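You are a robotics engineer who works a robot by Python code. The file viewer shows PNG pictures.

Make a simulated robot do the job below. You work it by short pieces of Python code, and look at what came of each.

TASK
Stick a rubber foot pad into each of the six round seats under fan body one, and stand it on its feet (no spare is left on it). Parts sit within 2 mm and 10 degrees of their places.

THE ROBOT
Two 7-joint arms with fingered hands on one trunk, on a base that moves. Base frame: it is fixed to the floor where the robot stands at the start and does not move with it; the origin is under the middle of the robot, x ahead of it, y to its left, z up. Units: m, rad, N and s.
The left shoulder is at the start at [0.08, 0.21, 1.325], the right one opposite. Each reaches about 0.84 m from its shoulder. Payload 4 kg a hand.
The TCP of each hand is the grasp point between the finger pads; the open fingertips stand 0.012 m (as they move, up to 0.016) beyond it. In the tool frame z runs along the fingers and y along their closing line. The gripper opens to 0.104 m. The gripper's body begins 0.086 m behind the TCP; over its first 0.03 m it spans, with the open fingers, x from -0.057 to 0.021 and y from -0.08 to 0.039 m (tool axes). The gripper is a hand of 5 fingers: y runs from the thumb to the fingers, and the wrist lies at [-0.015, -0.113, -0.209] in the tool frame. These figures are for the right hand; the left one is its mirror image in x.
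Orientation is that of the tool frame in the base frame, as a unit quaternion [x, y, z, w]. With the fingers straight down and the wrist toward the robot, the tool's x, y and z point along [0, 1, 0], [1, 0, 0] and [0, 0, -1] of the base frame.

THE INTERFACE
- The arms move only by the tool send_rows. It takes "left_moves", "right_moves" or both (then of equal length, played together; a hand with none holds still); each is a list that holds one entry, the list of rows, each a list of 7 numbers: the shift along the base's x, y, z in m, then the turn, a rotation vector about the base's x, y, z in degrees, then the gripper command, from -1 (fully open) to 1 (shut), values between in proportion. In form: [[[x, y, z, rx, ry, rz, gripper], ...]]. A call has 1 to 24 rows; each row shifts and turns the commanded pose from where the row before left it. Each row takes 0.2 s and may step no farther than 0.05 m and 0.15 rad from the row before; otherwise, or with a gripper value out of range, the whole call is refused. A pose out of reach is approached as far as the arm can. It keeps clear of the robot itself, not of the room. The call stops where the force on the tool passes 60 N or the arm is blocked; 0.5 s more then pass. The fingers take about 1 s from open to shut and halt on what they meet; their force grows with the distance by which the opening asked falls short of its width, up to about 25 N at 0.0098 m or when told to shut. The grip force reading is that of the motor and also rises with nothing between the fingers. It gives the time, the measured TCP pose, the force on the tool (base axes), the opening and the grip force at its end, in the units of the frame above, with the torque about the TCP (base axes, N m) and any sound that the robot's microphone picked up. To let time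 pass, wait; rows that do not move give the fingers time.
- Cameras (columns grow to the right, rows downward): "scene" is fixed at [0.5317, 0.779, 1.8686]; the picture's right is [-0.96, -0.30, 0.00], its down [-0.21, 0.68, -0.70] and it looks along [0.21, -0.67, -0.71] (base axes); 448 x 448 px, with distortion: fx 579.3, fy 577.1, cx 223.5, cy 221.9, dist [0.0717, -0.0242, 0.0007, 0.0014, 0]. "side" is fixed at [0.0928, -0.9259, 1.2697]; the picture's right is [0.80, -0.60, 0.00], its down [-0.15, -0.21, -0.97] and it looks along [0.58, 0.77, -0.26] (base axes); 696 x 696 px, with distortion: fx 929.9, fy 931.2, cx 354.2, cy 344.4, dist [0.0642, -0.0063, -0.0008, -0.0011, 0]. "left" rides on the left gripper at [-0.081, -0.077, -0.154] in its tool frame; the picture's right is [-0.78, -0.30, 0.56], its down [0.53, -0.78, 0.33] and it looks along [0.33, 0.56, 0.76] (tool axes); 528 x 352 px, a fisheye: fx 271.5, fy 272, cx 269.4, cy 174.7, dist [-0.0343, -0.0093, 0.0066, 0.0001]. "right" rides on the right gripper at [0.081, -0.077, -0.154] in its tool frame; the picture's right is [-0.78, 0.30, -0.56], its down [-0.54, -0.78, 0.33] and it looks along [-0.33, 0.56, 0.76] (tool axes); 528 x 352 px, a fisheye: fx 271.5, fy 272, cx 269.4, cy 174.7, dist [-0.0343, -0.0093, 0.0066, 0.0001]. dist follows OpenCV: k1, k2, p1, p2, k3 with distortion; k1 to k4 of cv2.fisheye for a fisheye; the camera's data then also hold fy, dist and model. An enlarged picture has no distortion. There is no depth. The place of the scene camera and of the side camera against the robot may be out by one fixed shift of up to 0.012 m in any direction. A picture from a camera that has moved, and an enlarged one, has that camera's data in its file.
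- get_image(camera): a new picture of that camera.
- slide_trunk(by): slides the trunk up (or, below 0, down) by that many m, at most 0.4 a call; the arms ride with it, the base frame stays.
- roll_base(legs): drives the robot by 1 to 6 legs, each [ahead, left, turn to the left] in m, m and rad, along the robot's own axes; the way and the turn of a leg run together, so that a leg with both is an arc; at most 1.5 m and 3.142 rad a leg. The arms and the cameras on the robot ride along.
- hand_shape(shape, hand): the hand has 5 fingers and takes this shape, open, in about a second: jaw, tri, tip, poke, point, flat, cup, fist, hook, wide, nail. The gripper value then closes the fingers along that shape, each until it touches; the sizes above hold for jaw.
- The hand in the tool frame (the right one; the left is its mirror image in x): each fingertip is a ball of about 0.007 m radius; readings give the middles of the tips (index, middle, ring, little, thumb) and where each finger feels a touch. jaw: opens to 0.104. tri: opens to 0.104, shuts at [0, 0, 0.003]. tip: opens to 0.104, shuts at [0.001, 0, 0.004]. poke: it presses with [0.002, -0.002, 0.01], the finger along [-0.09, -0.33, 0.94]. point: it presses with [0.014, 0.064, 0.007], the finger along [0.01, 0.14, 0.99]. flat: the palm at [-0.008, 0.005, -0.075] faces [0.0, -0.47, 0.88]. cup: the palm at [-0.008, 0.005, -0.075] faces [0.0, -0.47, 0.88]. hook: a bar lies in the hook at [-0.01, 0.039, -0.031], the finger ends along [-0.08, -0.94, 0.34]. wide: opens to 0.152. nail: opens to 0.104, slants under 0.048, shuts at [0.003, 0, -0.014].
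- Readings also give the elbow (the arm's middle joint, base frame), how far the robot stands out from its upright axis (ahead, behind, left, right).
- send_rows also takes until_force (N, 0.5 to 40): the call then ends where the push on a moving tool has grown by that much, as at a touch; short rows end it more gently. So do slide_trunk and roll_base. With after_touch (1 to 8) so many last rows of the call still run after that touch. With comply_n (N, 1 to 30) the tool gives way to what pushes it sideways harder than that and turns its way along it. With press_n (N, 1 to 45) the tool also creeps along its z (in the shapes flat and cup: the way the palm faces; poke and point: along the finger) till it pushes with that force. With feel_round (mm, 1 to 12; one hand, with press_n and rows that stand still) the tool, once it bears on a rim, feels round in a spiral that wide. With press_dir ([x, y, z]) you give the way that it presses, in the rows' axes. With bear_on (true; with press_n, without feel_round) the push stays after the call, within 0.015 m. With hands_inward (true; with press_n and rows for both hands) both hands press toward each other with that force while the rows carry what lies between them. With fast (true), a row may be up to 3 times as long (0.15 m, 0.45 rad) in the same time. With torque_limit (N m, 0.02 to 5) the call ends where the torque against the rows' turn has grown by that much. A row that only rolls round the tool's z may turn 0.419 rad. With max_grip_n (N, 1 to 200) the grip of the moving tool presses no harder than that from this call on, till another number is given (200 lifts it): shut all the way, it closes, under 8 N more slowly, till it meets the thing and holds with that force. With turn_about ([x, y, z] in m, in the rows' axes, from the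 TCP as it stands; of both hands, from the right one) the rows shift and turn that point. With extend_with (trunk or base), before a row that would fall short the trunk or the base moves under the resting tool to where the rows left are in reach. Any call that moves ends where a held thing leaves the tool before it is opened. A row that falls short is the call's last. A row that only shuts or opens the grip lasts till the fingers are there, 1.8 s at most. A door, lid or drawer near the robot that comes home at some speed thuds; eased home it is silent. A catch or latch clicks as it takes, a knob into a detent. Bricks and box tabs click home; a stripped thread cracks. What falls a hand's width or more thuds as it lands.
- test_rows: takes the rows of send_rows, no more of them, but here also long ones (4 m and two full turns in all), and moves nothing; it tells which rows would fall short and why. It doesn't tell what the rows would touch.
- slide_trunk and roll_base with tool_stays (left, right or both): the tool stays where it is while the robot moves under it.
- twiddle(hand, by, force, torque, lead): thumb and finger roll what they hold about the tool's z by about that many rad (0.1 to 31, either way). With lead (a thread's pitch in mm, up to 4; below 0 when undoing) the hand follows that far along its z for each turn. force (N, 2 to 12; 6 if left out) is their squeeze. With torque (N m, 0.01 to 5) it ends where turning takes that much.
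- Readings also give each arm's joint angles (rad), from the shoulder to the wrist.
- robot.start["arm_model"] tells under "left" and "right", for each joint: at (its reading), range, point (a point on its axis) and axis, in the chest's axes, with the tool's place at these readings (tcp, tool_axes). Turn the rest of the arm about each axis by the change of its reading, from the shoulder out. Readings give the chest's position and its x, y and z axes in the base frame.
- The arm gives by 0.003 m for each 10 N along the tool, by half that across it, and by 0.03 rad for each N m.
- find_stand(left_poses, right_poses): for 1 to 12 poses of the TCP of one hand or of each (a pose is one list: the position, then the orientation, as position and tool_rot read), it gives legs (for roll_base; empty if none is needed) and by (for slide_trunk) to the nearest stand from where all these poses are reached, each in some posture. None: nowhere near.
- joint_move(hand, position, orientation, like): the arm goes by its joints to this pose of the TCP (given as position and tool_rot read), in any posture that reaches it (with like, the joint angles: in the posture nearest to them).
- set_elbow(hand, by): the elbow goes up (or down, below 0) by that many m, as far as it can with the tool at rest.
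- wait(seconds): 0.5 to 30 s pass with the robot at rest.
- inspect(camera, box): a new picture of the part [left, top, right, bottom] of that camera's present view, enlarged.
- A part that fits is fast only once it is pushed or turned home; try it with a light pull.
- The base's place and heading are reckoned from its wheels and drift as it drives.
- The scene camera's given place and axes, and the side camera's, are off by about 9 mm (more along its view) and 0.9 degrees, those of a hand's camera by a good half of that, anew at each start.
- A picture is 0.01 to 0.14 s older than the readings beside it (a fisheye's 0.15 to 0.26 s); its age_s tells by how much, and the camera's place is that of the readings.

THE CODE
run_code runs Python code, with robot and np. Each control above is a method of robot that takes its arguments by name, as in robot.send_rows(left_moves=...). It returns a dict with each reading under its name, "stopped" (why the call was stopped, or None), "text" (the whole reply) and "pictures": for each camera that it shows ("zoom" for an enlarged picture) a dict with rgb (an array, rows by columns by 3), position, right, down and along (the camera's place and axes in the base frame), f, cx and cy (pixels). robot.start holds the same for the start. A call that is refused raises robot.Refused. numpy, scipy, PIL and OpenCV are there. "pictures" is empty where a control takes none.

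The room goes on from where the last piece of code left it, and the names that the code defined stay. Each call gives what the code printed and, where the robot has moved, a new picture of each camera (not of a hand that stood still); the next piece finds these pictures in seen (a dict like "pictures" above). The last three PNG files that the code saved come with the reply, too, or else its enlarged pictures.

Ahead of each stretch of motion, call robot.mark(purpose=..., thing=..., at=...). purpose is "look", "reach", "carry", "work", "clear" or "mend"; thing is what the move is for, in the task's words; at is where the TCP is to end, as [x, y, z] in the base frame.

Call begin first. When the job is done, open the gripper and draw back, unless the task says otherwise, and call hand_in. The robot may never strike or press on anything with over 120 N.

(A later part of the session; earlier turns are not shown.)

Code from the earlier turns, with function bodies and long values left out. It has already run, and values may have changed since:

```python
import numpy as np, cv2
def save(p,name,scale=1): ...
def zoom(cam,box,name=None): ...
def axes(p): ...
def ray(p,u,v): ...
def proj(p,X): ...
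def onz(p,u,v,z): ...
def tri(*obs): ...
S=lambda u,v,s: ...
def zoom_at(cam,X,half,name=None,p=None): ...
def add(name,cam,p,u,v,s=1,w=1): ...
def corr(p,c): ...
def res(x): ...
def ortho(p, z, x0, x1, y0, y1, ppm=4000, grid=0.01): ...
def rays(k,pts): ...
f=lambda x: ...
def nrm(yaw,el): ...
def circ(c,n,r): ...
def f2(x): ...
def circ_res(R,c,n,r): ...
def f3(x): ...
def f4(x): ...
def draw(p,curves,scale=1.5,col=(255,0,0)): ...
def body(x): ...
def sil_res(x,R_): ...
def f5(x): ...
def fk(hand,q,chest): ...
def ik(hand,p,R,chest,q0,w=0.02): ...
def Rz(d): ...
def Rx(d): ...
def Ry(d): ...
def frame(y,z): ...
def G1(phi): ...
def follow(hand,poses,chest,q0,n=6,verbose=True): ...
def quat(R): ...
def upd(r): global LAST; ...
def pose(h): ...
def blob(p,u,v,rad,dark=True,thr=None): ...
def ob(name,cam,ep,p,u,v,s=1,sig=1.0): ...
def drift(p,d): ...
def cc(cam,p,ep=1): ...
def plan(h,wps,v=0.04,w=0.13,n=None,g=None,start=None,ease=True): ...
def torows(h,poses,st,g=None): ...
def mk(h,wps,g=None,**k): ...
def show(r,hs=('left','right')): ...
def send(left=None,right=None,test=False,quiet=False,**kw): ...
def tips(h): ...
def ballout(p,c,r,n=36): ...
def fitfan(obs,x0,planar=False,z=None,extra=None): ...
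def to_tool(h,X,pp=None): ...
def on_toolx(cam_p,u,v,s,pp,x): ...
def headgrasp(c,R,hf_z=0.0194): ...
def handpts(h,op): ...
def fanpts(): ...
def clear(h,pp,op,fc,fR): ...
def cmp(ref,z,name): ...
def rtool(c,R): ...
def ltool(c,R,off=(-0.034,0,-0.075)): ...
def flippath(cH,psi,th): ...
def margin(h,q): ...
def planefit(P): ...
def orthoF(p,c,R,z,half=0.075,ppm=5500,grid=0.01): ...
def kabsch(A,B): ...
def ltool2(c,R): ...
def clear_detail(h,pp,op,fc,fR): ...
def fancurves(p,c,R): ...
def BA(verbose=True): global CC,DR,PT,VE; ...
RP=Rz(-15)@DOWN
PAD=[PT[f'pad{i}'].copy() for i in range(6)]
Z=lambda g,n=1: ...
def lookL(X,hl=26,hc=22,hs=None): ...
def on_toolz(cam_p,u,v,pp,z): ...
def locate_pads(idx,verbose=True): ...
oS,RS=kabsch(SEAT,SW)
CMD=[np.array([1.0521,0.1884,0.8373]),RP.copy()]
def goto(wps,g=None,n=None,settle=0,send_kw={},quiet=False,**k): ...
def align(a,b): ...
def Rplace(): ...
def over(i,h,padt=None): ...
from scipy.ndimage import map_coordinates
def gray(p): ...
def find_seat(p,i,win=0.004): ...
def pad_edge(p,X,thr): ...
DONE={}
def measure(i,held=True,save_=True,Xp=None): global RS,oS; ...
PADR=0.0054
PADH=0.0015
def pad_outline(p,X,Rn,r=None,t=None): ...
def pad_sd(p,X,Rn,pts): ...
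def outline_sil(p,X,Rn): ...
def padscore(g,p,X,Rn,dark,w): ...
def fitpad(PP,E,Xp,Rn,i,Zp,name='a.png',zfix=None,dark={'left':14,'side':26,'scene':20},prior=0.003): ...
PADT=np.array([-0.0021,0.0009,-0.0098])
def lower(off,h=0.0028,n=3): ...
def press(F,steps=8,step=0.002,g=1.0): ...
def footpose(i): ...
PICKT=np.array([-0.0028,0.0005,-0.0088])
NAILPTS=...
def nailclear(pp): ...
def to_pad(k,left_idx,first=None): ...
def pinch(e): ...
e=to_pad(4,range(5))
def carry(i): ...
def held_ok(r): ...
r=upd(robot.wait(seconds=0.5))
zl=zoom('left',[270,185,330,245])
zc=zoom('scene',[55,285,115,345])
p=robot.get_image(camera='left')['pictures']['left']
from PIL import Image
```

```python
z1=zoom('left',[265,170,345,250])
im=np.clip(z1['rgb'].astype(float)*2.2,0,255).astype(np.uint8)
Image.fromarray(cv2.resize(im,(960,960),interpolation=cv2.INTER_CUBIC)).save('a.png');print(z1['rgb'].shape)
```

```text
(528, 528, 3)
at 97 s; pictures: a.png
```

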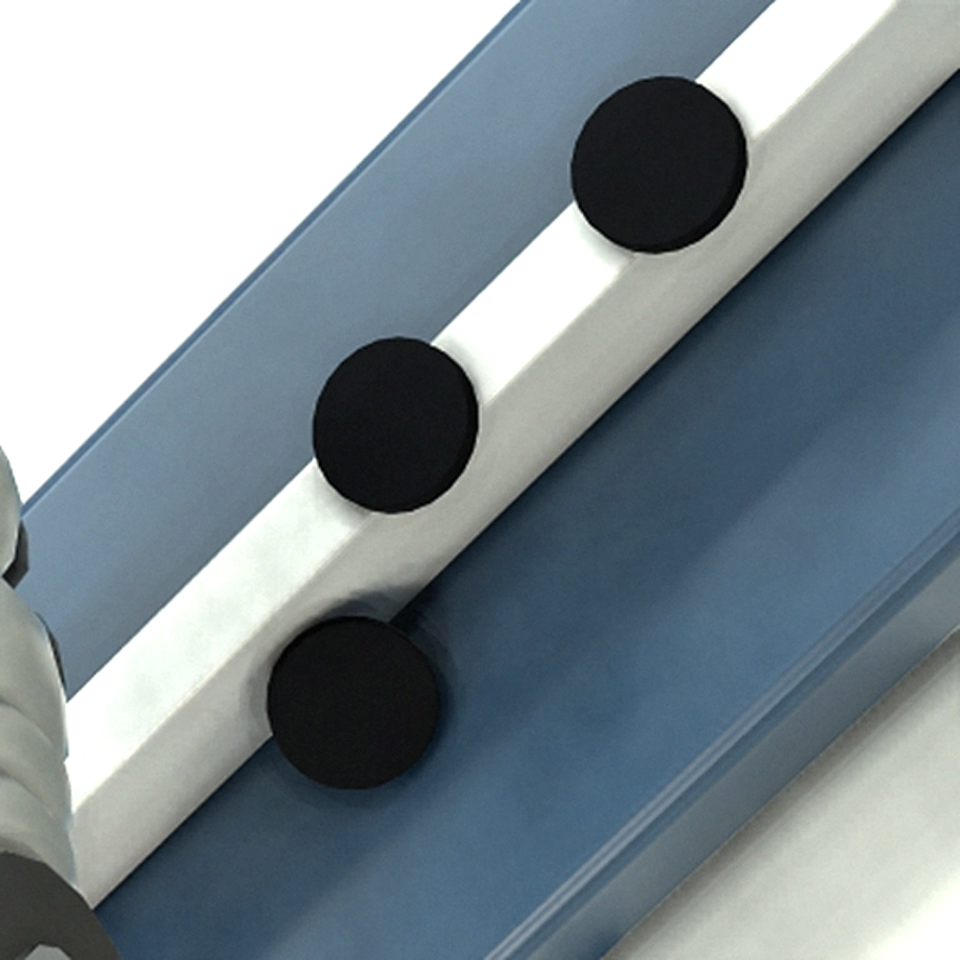

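```python
print(PADR,PADH,NAILPTS)
d=locate_pads([0,1,2,3])
p1=cc('left',z1);p1=dict(p1);p1['position']=np.array(p1['position'])-d
s_=528/960
def onx(p,u,v,x):
    o,dd=ray(p,u,v);return o+dd*(x-o[0])/dd[0]
# rail top edges
for uv in [(75,810),(280,600),(560,340),(800,95)]: print('near top edge',onz(p1,uv[0]*s_,uv[1]*s_,0.805))
for uv in [(68,697),(300,475),(500,280),(760,15)]: print('far top edge',onz(p1,uv[0]*s_,uv[1]*s_,0.805))
for uv in [(97,906),(260,745),(600,415),(900,128)]: print('foot of side',onx(p1,uv[0]*s_,uv[1]*s_,1.0497))
for uv in [(490,958),(700,760),(950,525)]: print('base edge',onz(p1,uv[0]*s_,uv[1]*s_,0.792))
print(p1['position'],ray(p1,353*s_,703*s_))
G1=cv2.GaussianBlur(z1['rgb'].astype(np.float32).max(2),(0,0),0.6)
im=np.clip((z1['rgb'].astype(float))*14,0,255).astype(np.uint8)
Image.fromarray(cv2.resize(im[160:460,120:420],(960,960),interpolation=cv2.INTER_CUBIC)).save('a.png')
```

```text
0.0054 0.0015 [[-0.002  0.012 -0.014  0.009]
 [-0.002 -0.012 -0.014  0.009]
 [-0.002  0.034 -0.019  0.009]
 [-0.002 -0.038 -0.02   0.011]
 [ 0.     0.05  -0.04   0.01 ]
 [ 0.    -0.045 -0.05   0.013]
 [ 0.    -0.035 -0.075  0.02 ]
 [ 0.011  0.03  -0.034  0.009]
 [ 0.011  0.005 -0.033  0.009]
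 [ 0.04   0.01  -0.045  0.012]
 [ 0.015 -0.04  -0.115  0.033]
 [ 0.015 -0.062 -0.14   0.037]
 [ 0.015 -0.09  -0.175  0.045]
 [-0.085 -0.084 -0.163  0.02 ]
 [-0.05  -0.075 -0.16   0.01 ]]
pads used [0, 1, 2, 3] offset [ 0.0008 -0.0003  0.0004] res px [ 0.1  0.1 -0.   0.   0.  -0.1 -0.1 -0.1]
near top edge [1.0497 0.1718 0.805 ]
near top edge [1.0501 0.1525 0.805 ]
near top edge [1.0493 0.1284 0.805 ]
near top edge [1.0497 0.1076 0.805 ]
far top edge [1.056 0.168 0.805]
far top edge [1.0555 0.1466 0.805 ]
far top edge [1.0553 0.1287 0.805 ]
far top edge [1.0556 0.1059 0.805 ]
foot of side [1.0497 0.1789 0.7936]
foot of side [1.0497 0.1629 0.7937]
foot of side [1.0497 0.1313 0.7935]
foot of side [1.0497 0.1051 0.793 ]
base edge [1.0292 0.1591 0.792 ]
base edge [1.0292 0.1408 0.792 ]
base edge [1.0292 0.1199 0.792 ]
[0.9587 0.1033 0.9718] (array([0.9587, 0.1033, 0.9718]), array([ 0.4305,  0.2562, -0.8655]))
at 97 s; pictures: a.png
```

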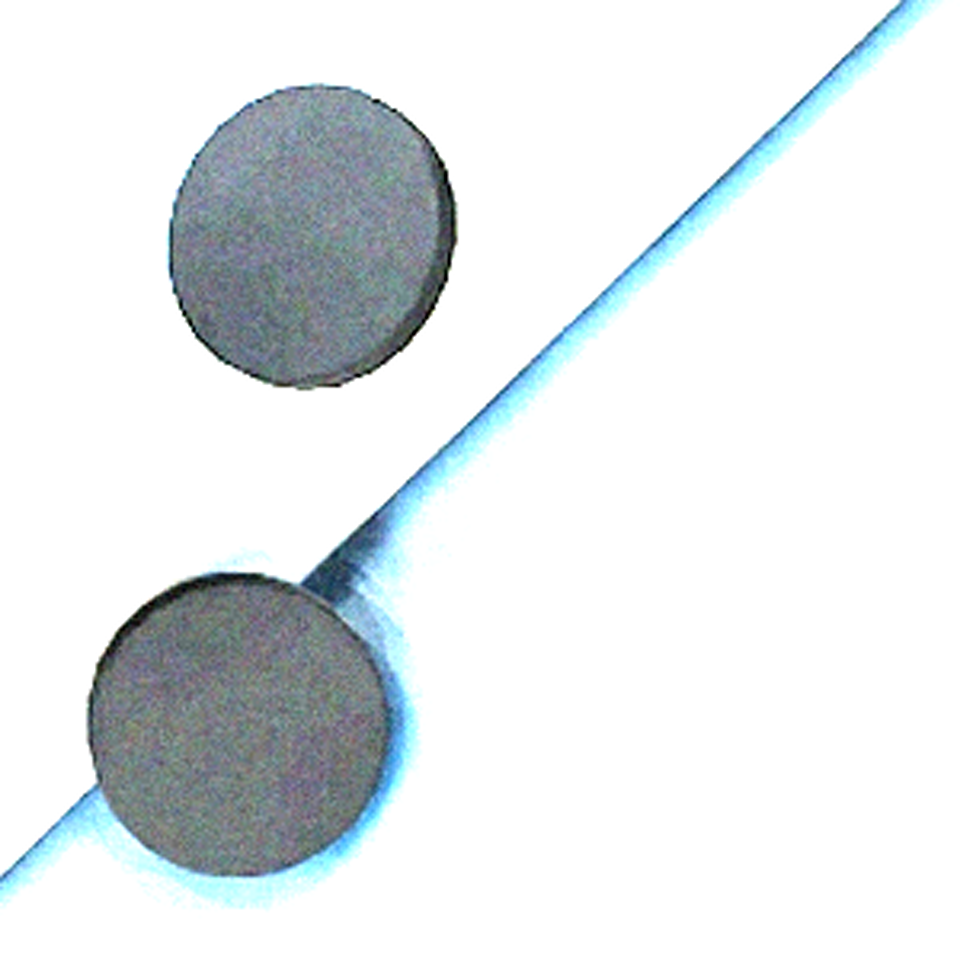

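```python
z1_keep=(z1,p1)
PICKT=np.array([-0.0024,0.0008,-0.0080])
k=3
robot.mark(purpose='reach',thing='rubber foot pad',at=list(PAD[k]))
t=PAD[k]-RP@PICKT
r=goto([(t+[0,0.003,0.014],RP),(t,RP)],n=5,g=0.58,settle=4,quiet=True,send_kw=dict(max_grip_n=5))
print(r['stopped'],pose('left')[0],pose('left')[0]-CMD[0],r['left_mean force'],r['left_opening'],r['left_fingertips'])
d=locate_pads([0,1,2]);e=to_tool('left',PAD[k]+d)-PICKT;print('pad error in tool mm',np.round(e*1e3,1), 'by reading only',np.round((to_tool('left',PAD[k])-PICKT)*1e3,1))
raw=cc('left',robot.get_image(camera='left')['pictures']['left'])
z=zoom_at('left',PAD[k],40,None,raw)
Image.fromarray(cv2.resize(np.clip(z['rgb']*2.2,0,255).astype(np.uint8),(960,960),interpolation=cv2.INTER_CUBIC)).save('a.png')
```

```text
None [1.052  0.1429 0.8005] [-0.0006  0.0009  0.0024] [-0.17, 0.4, -0.06] 0.0216 [[-0.0024, 0.0183, -0.014], [0.009, -0.0029, -0.0484], [0.0251, -0.007, -0.0562], [0.0359, -0.0085, -0.0625], [-0.0026, -0.0189, -0.0155]]
pads used [0, 1, 2] offset [-0.0004  0.0002 -0.0002] res px [-0.  -0.1 -0.1  0.   0.1  0.1]
pad error in tool mm [-0.6  0.4  2.5] by reading only [-0.7  0.8  2.4]
at 99 s; pictures: scene, left, side, a.png
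```

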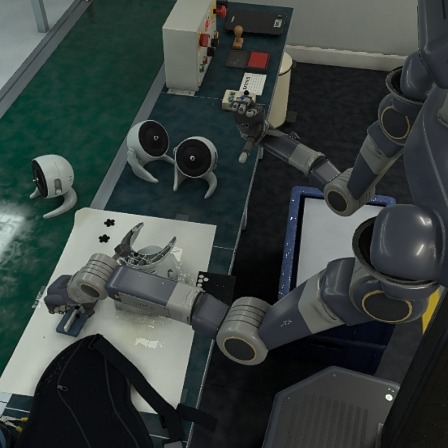

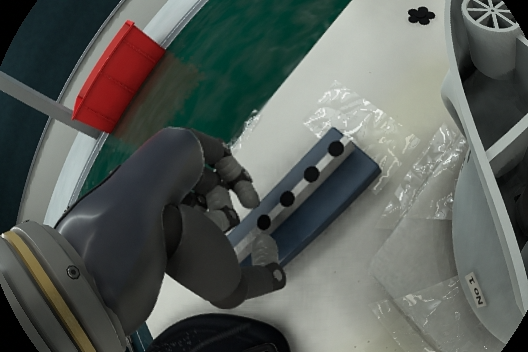

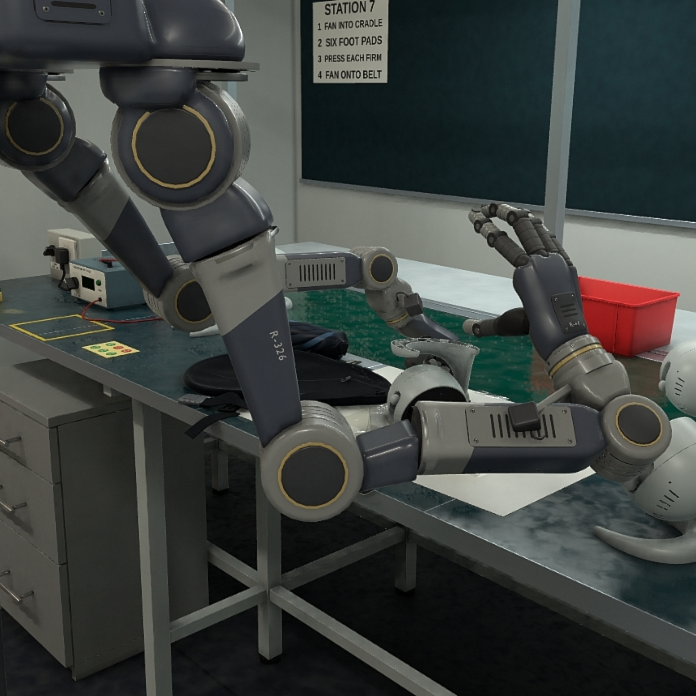

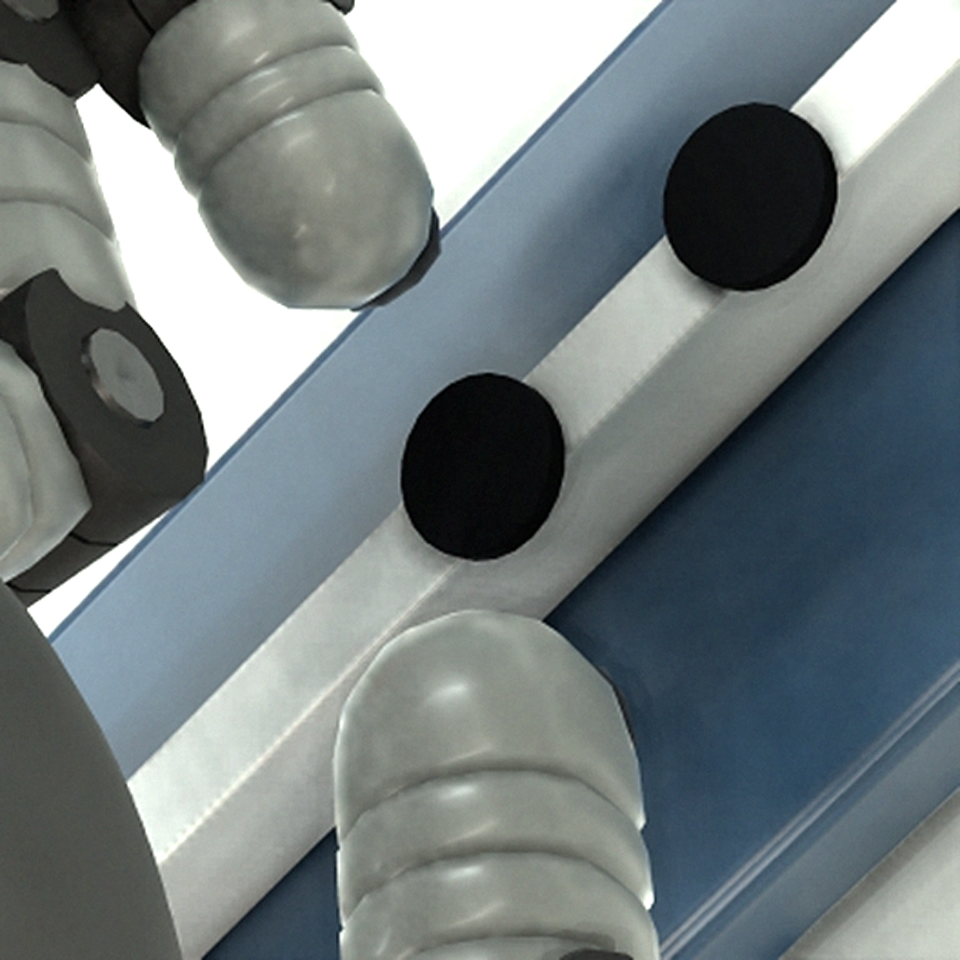

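```python
r=goto([(CMD[0]+CMD[1]@e,CMD[1])],n=1,g=0.58,settle=3,quiet=True)
print(pose('left')[0],pose('left')[0]-CMD[0])
d=locate_pads([0,1,2]);e=to_tool('left',PAD[k]+d)-PICKT;print('pad error in tool mm',np.round(e*1e3,1), 'by reading only',np.round((to_tool('left',PAD[k])-PICKT)*1e3,1))
if -0.0007<e[2]<0.0006 and abs(e[0])<0.0015:
    r=send(left=Z(1.0),max_grip_n=5)
    r=upd(robot.wait(seconds=0.5));print(r['left_opening'],r['left_grip_force'],r.get('left_touch'),r['left_fingertips'],r['left_mean force'],pose('left')[0])
raw=cc('left',robot.get_image(camera='left')['pictures']['left'])
z=zoom_at('left',PAD[k],40,None,raw)
Image.fromarray(cv2.resize(np.clip(z['rgb']*2.2,0,255).astype(np.uint8),(960,960),interpolation=cv2.INTER_CUBIC)).save('a.png')
```

```text
[1.0517 0.1407 0.7967] [-0.0011 -0.0007  0.0011]
pads used [0, 1, 2] offset [-0.0005 -0.0001  0.0001] res px [ 0.1  0.  -0.1 -0.   0.  -0. ]
pad error in tool mm [ 1.3  0.1 -1.5] by reading only [ 1.5  0.6 -1.4]
at 100 s; pictures: scene, side, a.png
```

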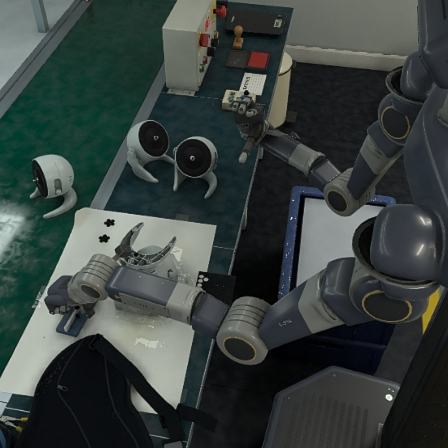

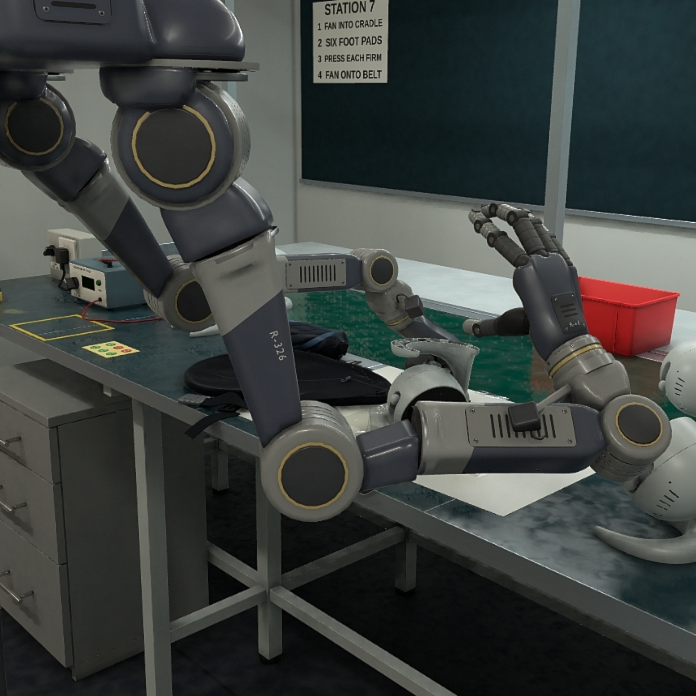

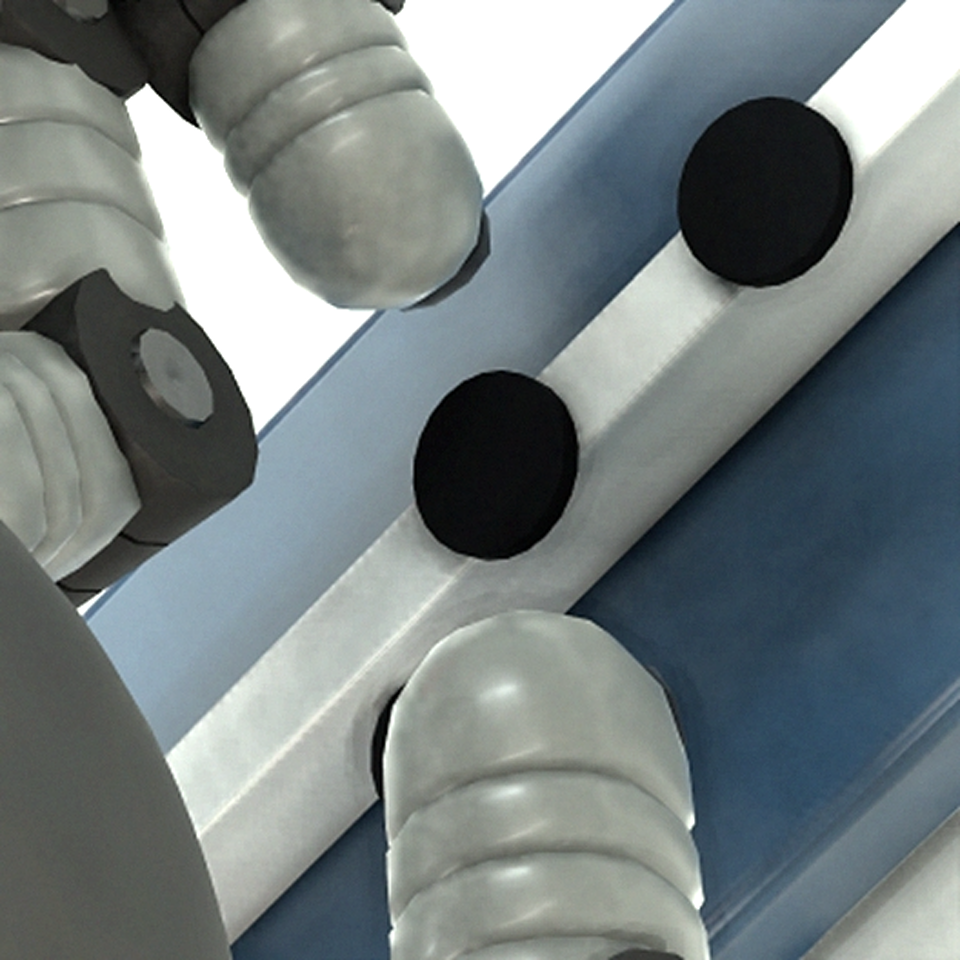

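```python
pb=pose('left')[0].copy()
r=upd(robot.slide_trunk(by=0.0013));CMD[0]=CMD[0]+[0,0,0.0013]
print(r['text'][:200]);print(pose('left')[0],pose('left')[0]-pb)
r=upd(robot.wait(seconds=0.5));print(pose('left')[0],pose('left')[0]-pb)
d=locate_pads([0,1,2]);e=to_tool('left',PAD[k]+d)-PICKT;print('pad error in tool mm',np.round(e*1e3,1), 'by reading only',np.round((to_tool('left',PAD[k])-PICKT)*1e3,1))
```

```text
clock: 100.9
left_position: [1.0522, 0.1416, 0.7977]
left_tool_rot: [0.792, 0.611, 0.001, 0.0]
left_wrist_force: [-0.1, -0.3, 0.0]
left_ft_torque: [-0.02, 0.04, 0.01]
left_opening: 0.0216
left_grip_fo
[1.0522 0.1416 0.7977] [0.0005 0.0009 0.001 ]
[1.052  0.1418 0.7975] [0.0003 0.0011 0.0008]
pads used [0, 1, 2] offset [-0.0009 -0.0007 -0.0007] res px [-0.1 -0.1 -0.1 -0.   0.2  0.1]
pad error in tool mm [-0.5 -0.2  0. ] by reading only [ 0.4  0.5 -0.6]
at 101 s; pictures: scene, side, 300_zoom.png
```

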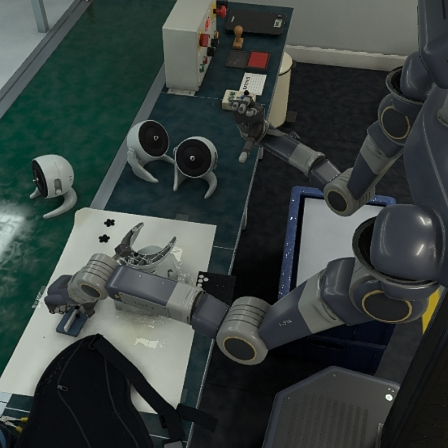

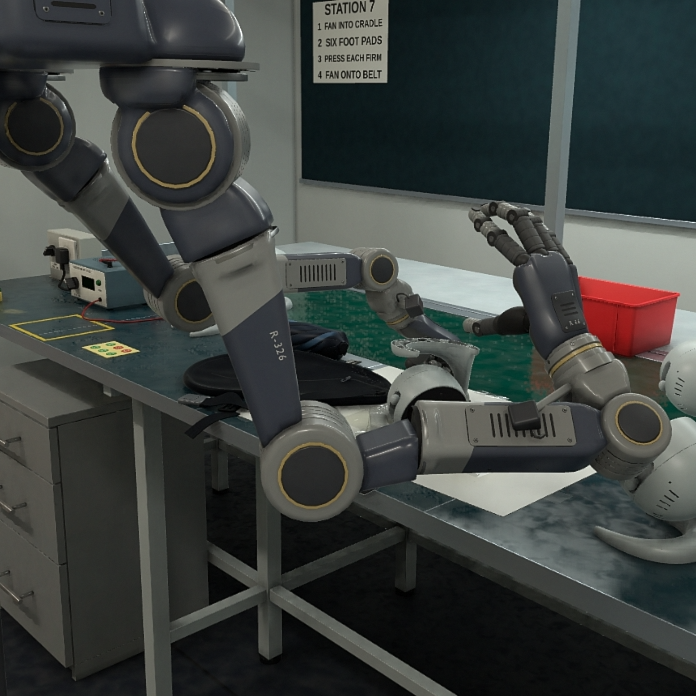

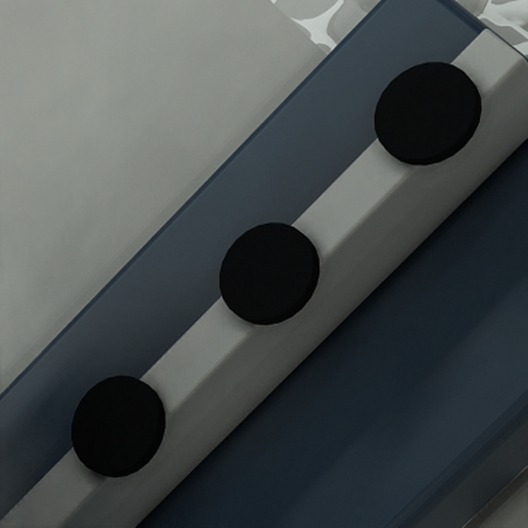

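```python
r=send(left=Z(1.0),max_grip_n=5,quiet=True)
print(r['left_opening'],r['left_grip_force'],r.get('left_touch'),r['left_fingertips'],r['left_wrist_force'],pose('left')[0])
def padpic(X=None,name='a.png',half=30):
    raw=cc('left',robot.get_image(camera='left')['pictures']['left'])
    pl_,Rl=pose('left')
    z=zoom_at('left',pl_+Rl@PADT if X is None else X,half,None,raw)
    Image.fromarray(cv2.resize(np.clip(z['rgb']*2.6,0,255).astype(np.uint8),(800,800),interpolation=cv2.INTER_CUBIC)).save(name);return z
z=padpic()
```

```text
0.0061 5.4 [[-0.0005, 0.0066, -0.0079], None, None, None, [-0.0007, -0.0043, -0.0082]] [[-0.0036, 0.0118, -0.0129], [0.0086, -0.0033, -0.056], [0.0245, -0.0066, -0.0622], [0.0358, -0.0073, -0.0681], [-0.0029, -0.0104, -0.0148]] [1.0, 0.1, 0.2] [1.0522 0.1418 0.7974]
at 104 s; pictures: scene, left, side, a.png
```

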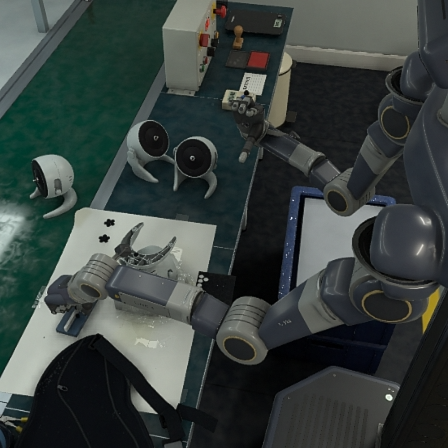

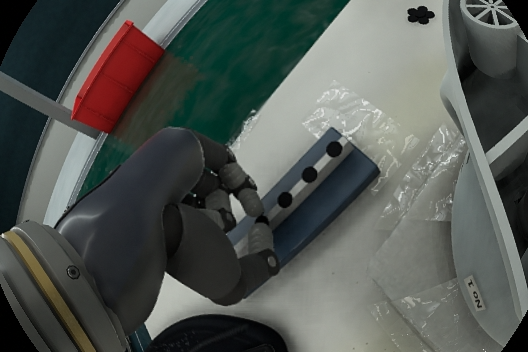

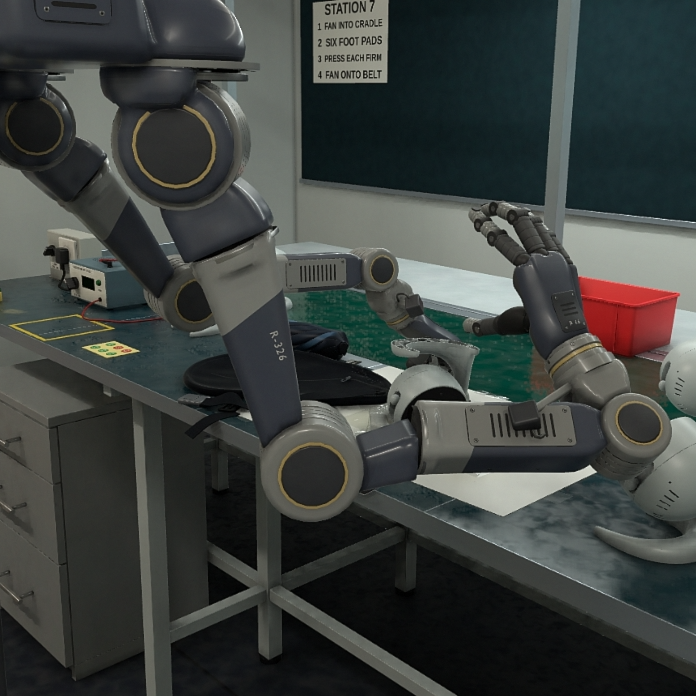

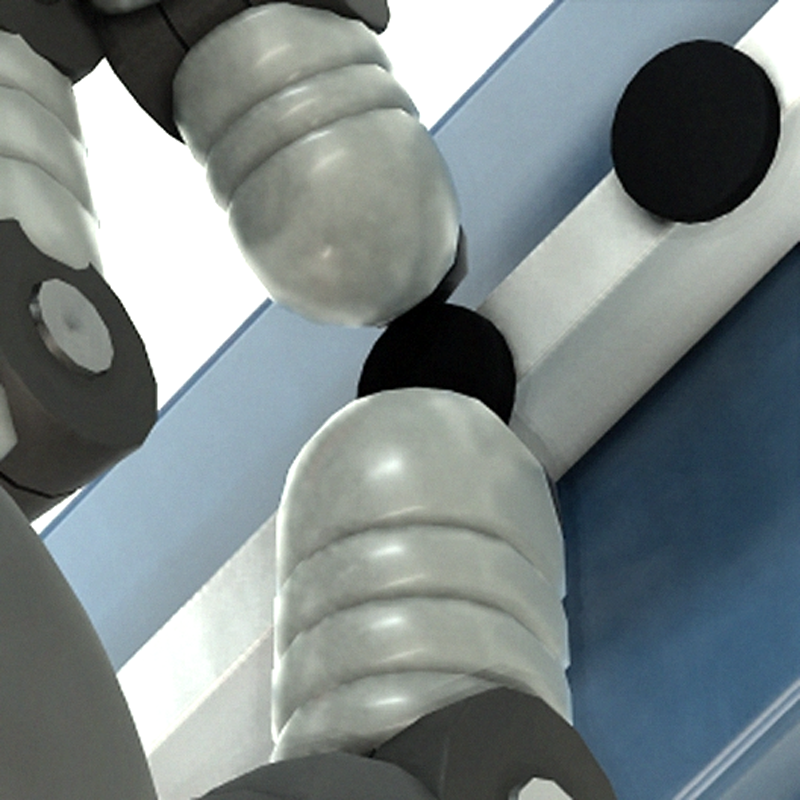

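```python
robot.mark(purpose='carry',thing='rubber foot pad',at=list(over(2,0.002)[0]))
r=send(left=[[0,0,0.0015,0,0,0,1],[0,0,0.002,0,0,0,1],[0,0,0.003,0,0,0,1]],quiet=True);CMD[0]=CMD[0]+[0,0,0.0065]
print(r['left_opening'],r['left_grip_force'],r.get('left_touch'),r['left_fingertips'],r['left_wrist_force'],pose('left')[0])
z=padpic()
```

```text
0.006 5.0 [[-0.0028, 0.0067, -0.0074], None, None, None, [-0.0007, -0.0053, -0.0081]] [[-0.0031, 0.0116, -0.0141], [0.0088, -0.0035, -0.057], [0.0254, -0.0056, -0.0642], [0.0361, -0.0055, -0.0693], [-0.0022, -0.0098, -0.0145]] [-0.1, -0.4, -0.6] [1.0512 0.1406 0.8072]
at 105 s; pictures: scene, left, side, a.png
```

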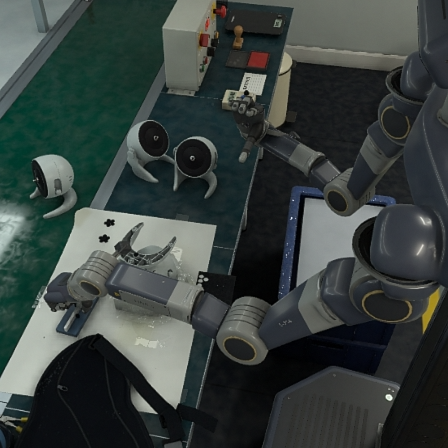

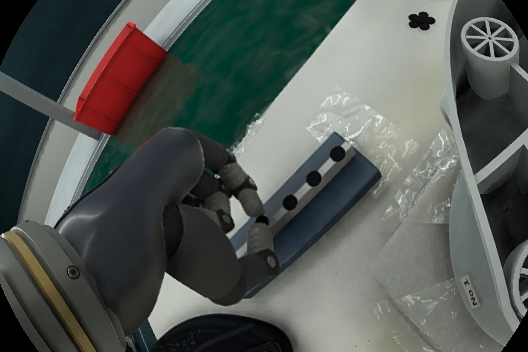

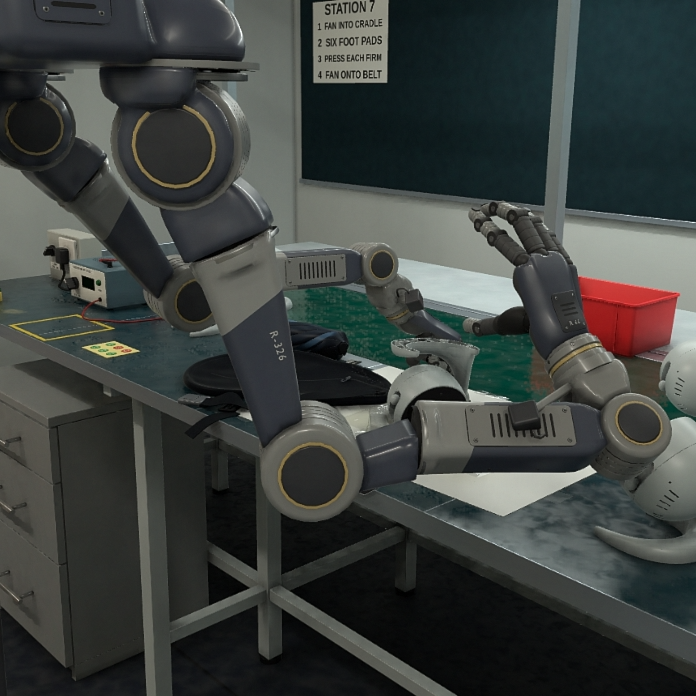

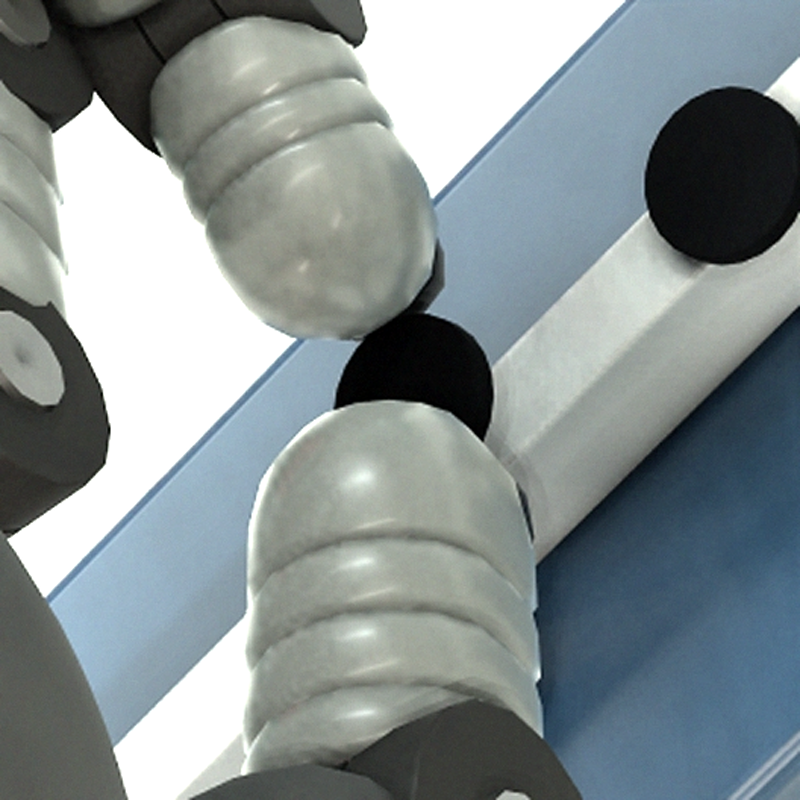

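```python
def carry(i,h=0.009):
    robot.mark(purpose='carry',thing='rubber foot pad',at=list(over(i,0.002)[0]))
    tp,tR=over(i,h);p0=CMD[0]
    pre=[(p0+[0,0,0.008],RP),(p0+[0,0,0.024],RP)]
    mid=np.array([0.5*(1.03+tp[0]),0.5*(max(p0[1],0.09)+tp[1]),0.95])
    wps=[(np.array([1.042,max(p0[1]-0.008,0.085),0.905]),RP),(mid,tR),(tp+[0.002,0.002,0.012],tR),(tp,tR)]
    poses,_=plan('left',wps,start=pre[-1]);poses=pre+poses;cl=[nailclear(q) for q in poses];print('clear',np.round(cl,3))
    r=send(left=torows('left',poses,tuple(CMD),1)+Z(1,3),quiet=True)
    if r['stopped']: CMD[0],CMD[1]=pose('left')
    else: CMD[0],CMD[1]=tp,tR
    print(r['stopped'],r['left_opening'],r['left_grip_force'],r.get('left_touch'),pose('left')[0]-CMD[0]);return r
CMD[0]=pose('left')[0].copy()
PADT=np.array([-0.0018,0.0008,-0.0086])
r=carry(2)
if not r['stopped']:
    PP,E,Xp,Zp=measure(2); X,off=fitpad(PP,E,Xp,pose('left')[1],2,Zp);print(to_tool('left',X))
```

```text
clear [0.031 0.046 0.066 0.082 0.072 0.062 0.043 0.017 0.001]
None 0.006 5.0 [[-0.0019, 0.0058, -0.0079], None, None, None, [-0.001, -0.0053, -0.0081]] [ 0.0005 -0.0012 -0.0052]
seats [('le', 0), ('le', 1), ('le', 4), ('le', 5), ('si', 0), ('si', 1), ('si', 4), ('si', 5), ('sc', 1)] rms px 0.26 foot moved mm [-0.1 -0.2  0. ] deg [-0.  -0.  -0.1] cam [ 0.9  0.7 -1.3]
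pad rel. seat 2 mm (foot axes) [ 1.72 -1.87 -3.67] tilt 0.3 score 1.04
[-0.0031  0.0016 -0.0085]
at 107 s; pictures: scene, left, side, a.png
```

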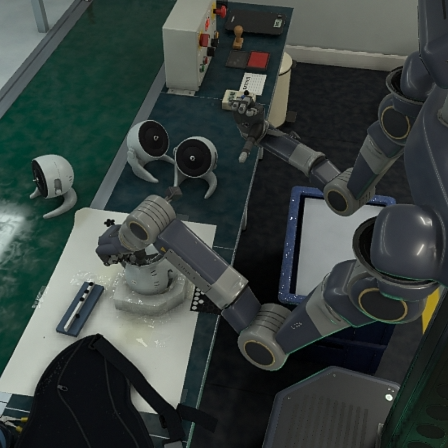

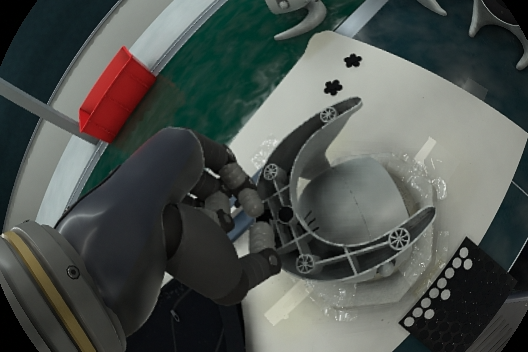

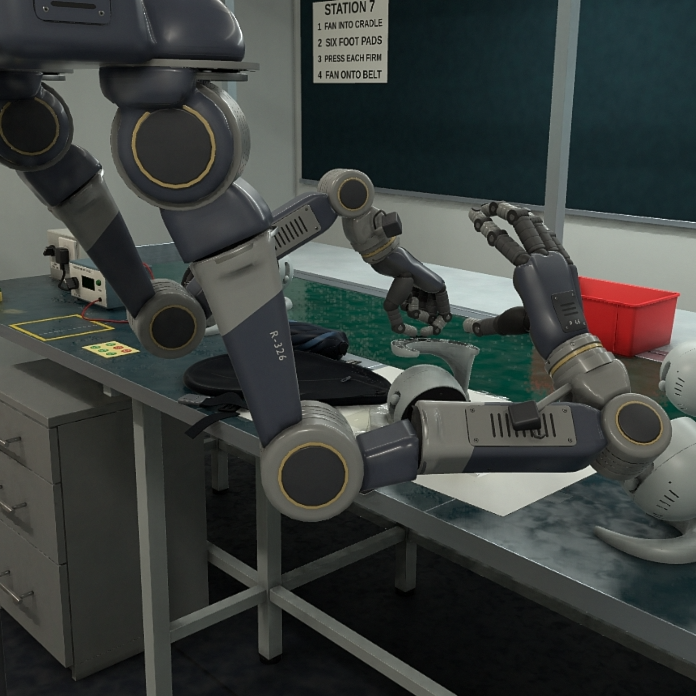

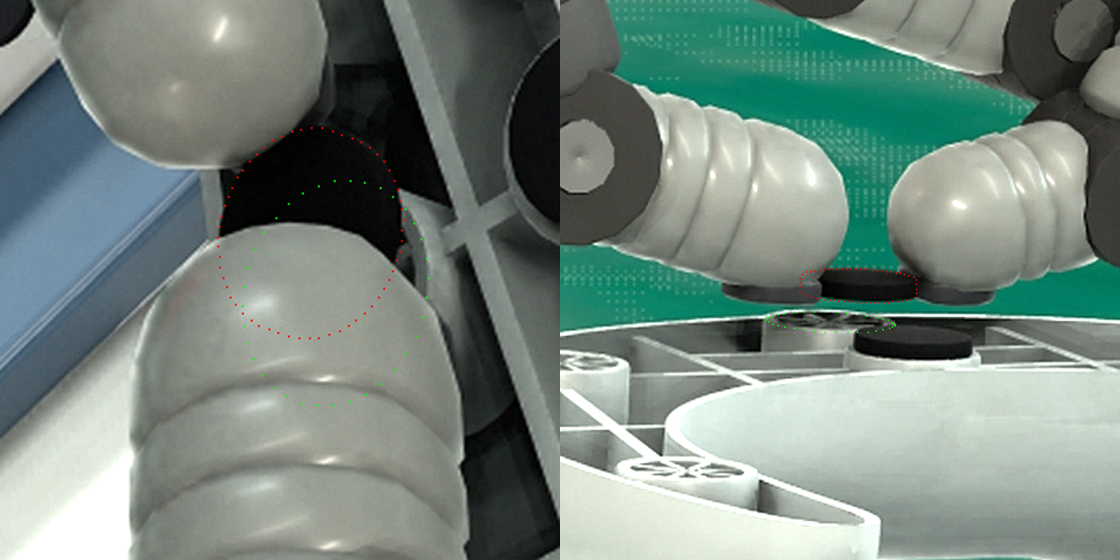

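```python
CMD[0]=CMD[0]+np.array([0.0003,-0.0006,-0.004])
def nudge(off,h=0.0022,gain=0.9,n=1,settle=3):
    d=RS@(np.array([0,0,-h])-off)*gain
    r=goto([(CMD[0]+d,CMD[1])],n=n,g=1,settle=settle,quiet=True);print('F',r['left_mean force'],'pose-CMD',np.round((pose('left')[0]-CMD[0])*1e3,1));return r
r=nudge(off,0.0024,n=2)
PADT=to_tool('left',X,(Xp-pose('left')[1]@PADT,pose('left')[1]))*0+np.array([-0.0025,0.0012,-0.0086])
PP,E,Xp,Zp=measure(2); X,off=fitpad(PP,E,Xp,pose('left')[1],2,Zp);print(to_tool('left',X))
```

```text
F [0.43, -0.1, 0.01] pose-CMD [-0.5 -0.2  1.3]
seats [('le', 0), ('le', 1), ('le', 4), ('le', 5), ('si', 0), ('si', 1), ('si', 4), ('si', 5), ('sc', 1)] rms px 0.25 foot moved mm [ 0.  0. -0.] deg [ 0. -0. -0.] cam [0.7 0.8 0.2]
pad rel. seat 2 mm (foot axes) [-0.23 -0.11 -4.08] tilt 2.0 score 1.22
[-0.0027  0.0025 -0.0076]
at 108 s; pictures: scene, side, a.png
```

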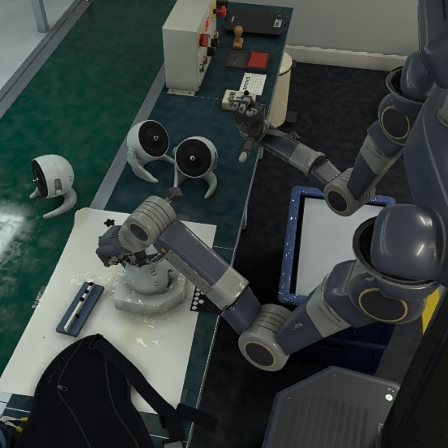

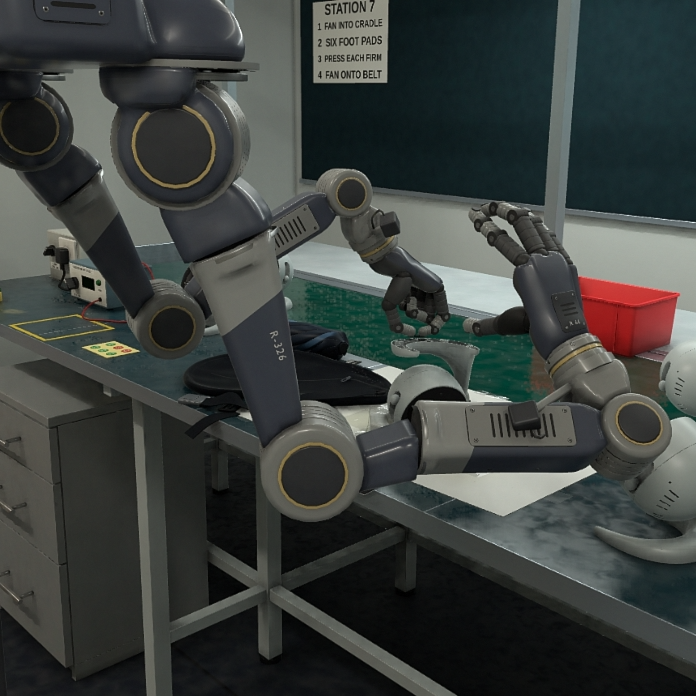

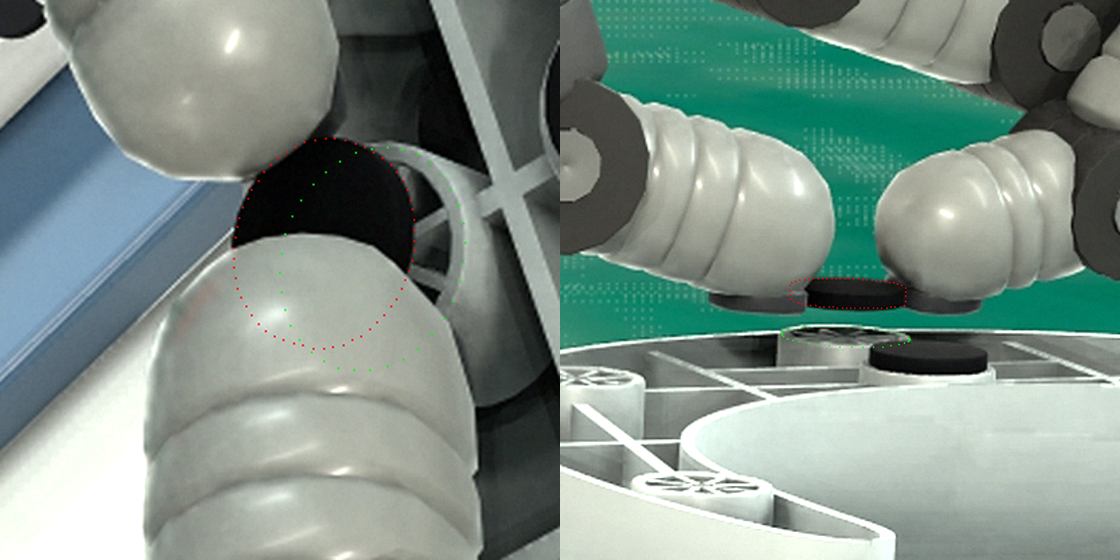

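```python
r=nudge(off,0.0019,gain=0.9)
PP,E,Xp,Zp=measure(2); X,off=fitpad(PP,E,Xp,pose('left')[1],2,Zp);print(to_tool('left',X))
if np.hypot(*off[:2])<0.0009 and off[2]>-0.0032:
    r=send(left=Z(0.68,4),quiet=True);print('released',r['left_opening'])
    PP,E,Xp,Zp=measure(2,held=False); X,off=fitpad(PP,E,Xp,RS,2,Zp,name='b.png')
```

```text
F [0.03, -0.26, -0.01] pose-CMD [ 0.3 -0.7  2.7]
seats [('le', 0), ('le', 1), ('le', 4), ('le', 5), ('si', 0), ('si', 1), ('si', 4), ('si', 5), ('sc', 1)] rms px 0.22 foot moved mm [-0. -0.  0.] deg [0. 0. 0.] cam [0.3 0.3 0.5]
pad rel. seat 2 mm (foot axes) [ 0.88  0.71 -3.26] tilt 5.1 score 0.97
[-0.0033  0.0009 -0.0073]
at 109 s; pictures: scene, side, a.png
```

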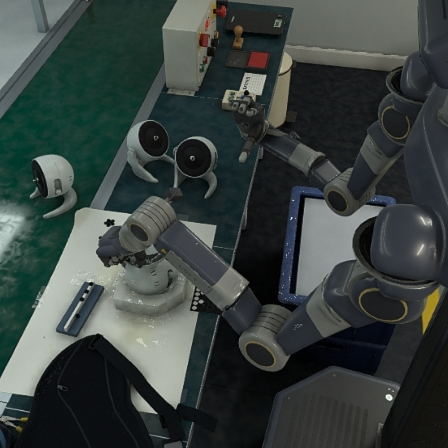

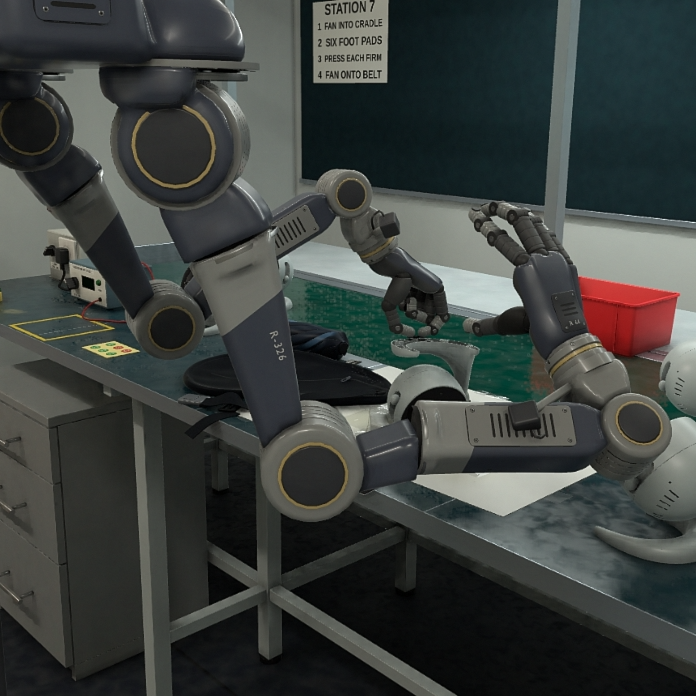

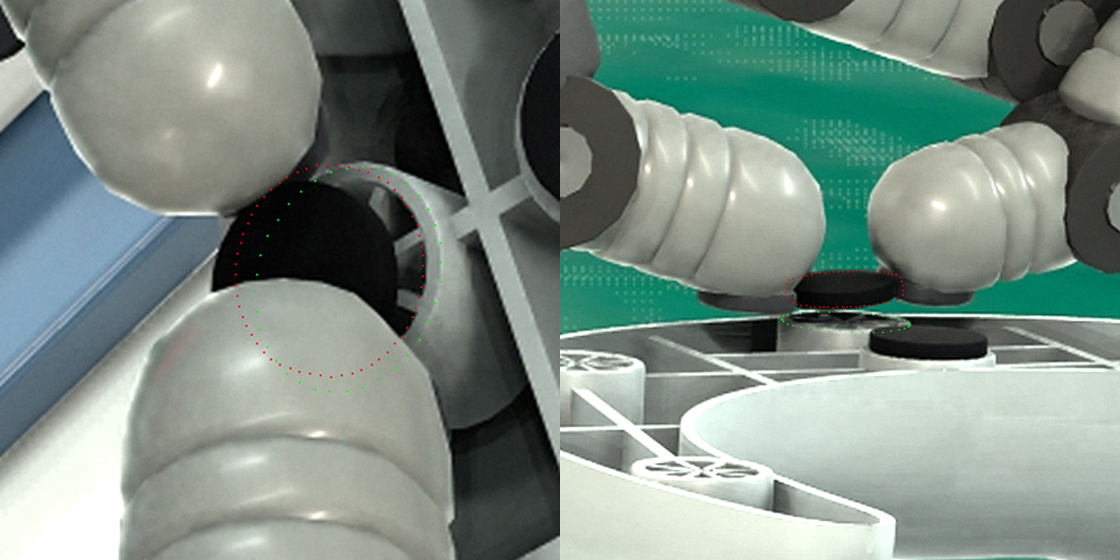

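```python
def padscore(g,p,X,Rn,dark,w):
    P,Nn=outline_sil(p,X,Rn);sm=lambda Q:map_coordinates(g,[Q[:,1],Q[:,0]],order=1,mode='nearest')
    c=P.mean(0);a=sm(P-Nn*w);b=sm(P+Nn*w);a2=sm(P-Nn*2*w)
    deep=np.max([sm(c+(P-c)*f) for f in(0.86,0.8,0.74,0.68,0.62,0.55)],axis=0)
    deep=np.max([np.roll(deep,s_) for s_ in(-3,-2,-1,0,1,2,3)],axis=0)
    return np.mean(np.clip(np.log((b+4)/(a+4)),-0.2,1.0)*np.clip(2-np.maximum(np.maximum(a,a2),deep*0.8)/dark,0,1))
PADT=np.array([-0.0025,0.0015,-0.0082])
PP,E,Xp,Zp=measure(2); X,off=fitpad(PP,E,Xp,pose('left')[1],2,Zp);print(to_tool('left',X))
```

```text
seats [('le', 0), ('le', 1), ('le', 4), ('le', 5), ('si', 0), ('si', 1), ('si', 4), ('si', 5), ('sc', 1)] rms px 0.25 foot moved mm [-0.  0.  0.] deg [-0. -0. -0.] cam [0.2 0.3 0.4]
pad rel. seat 2 mm (foot axes) [-0.95  0.45 -2.88] tilt 5.1 score 1.1
[-0.0014  0.0012 -0.007 ]
at 109 s; pictures: a.png
```

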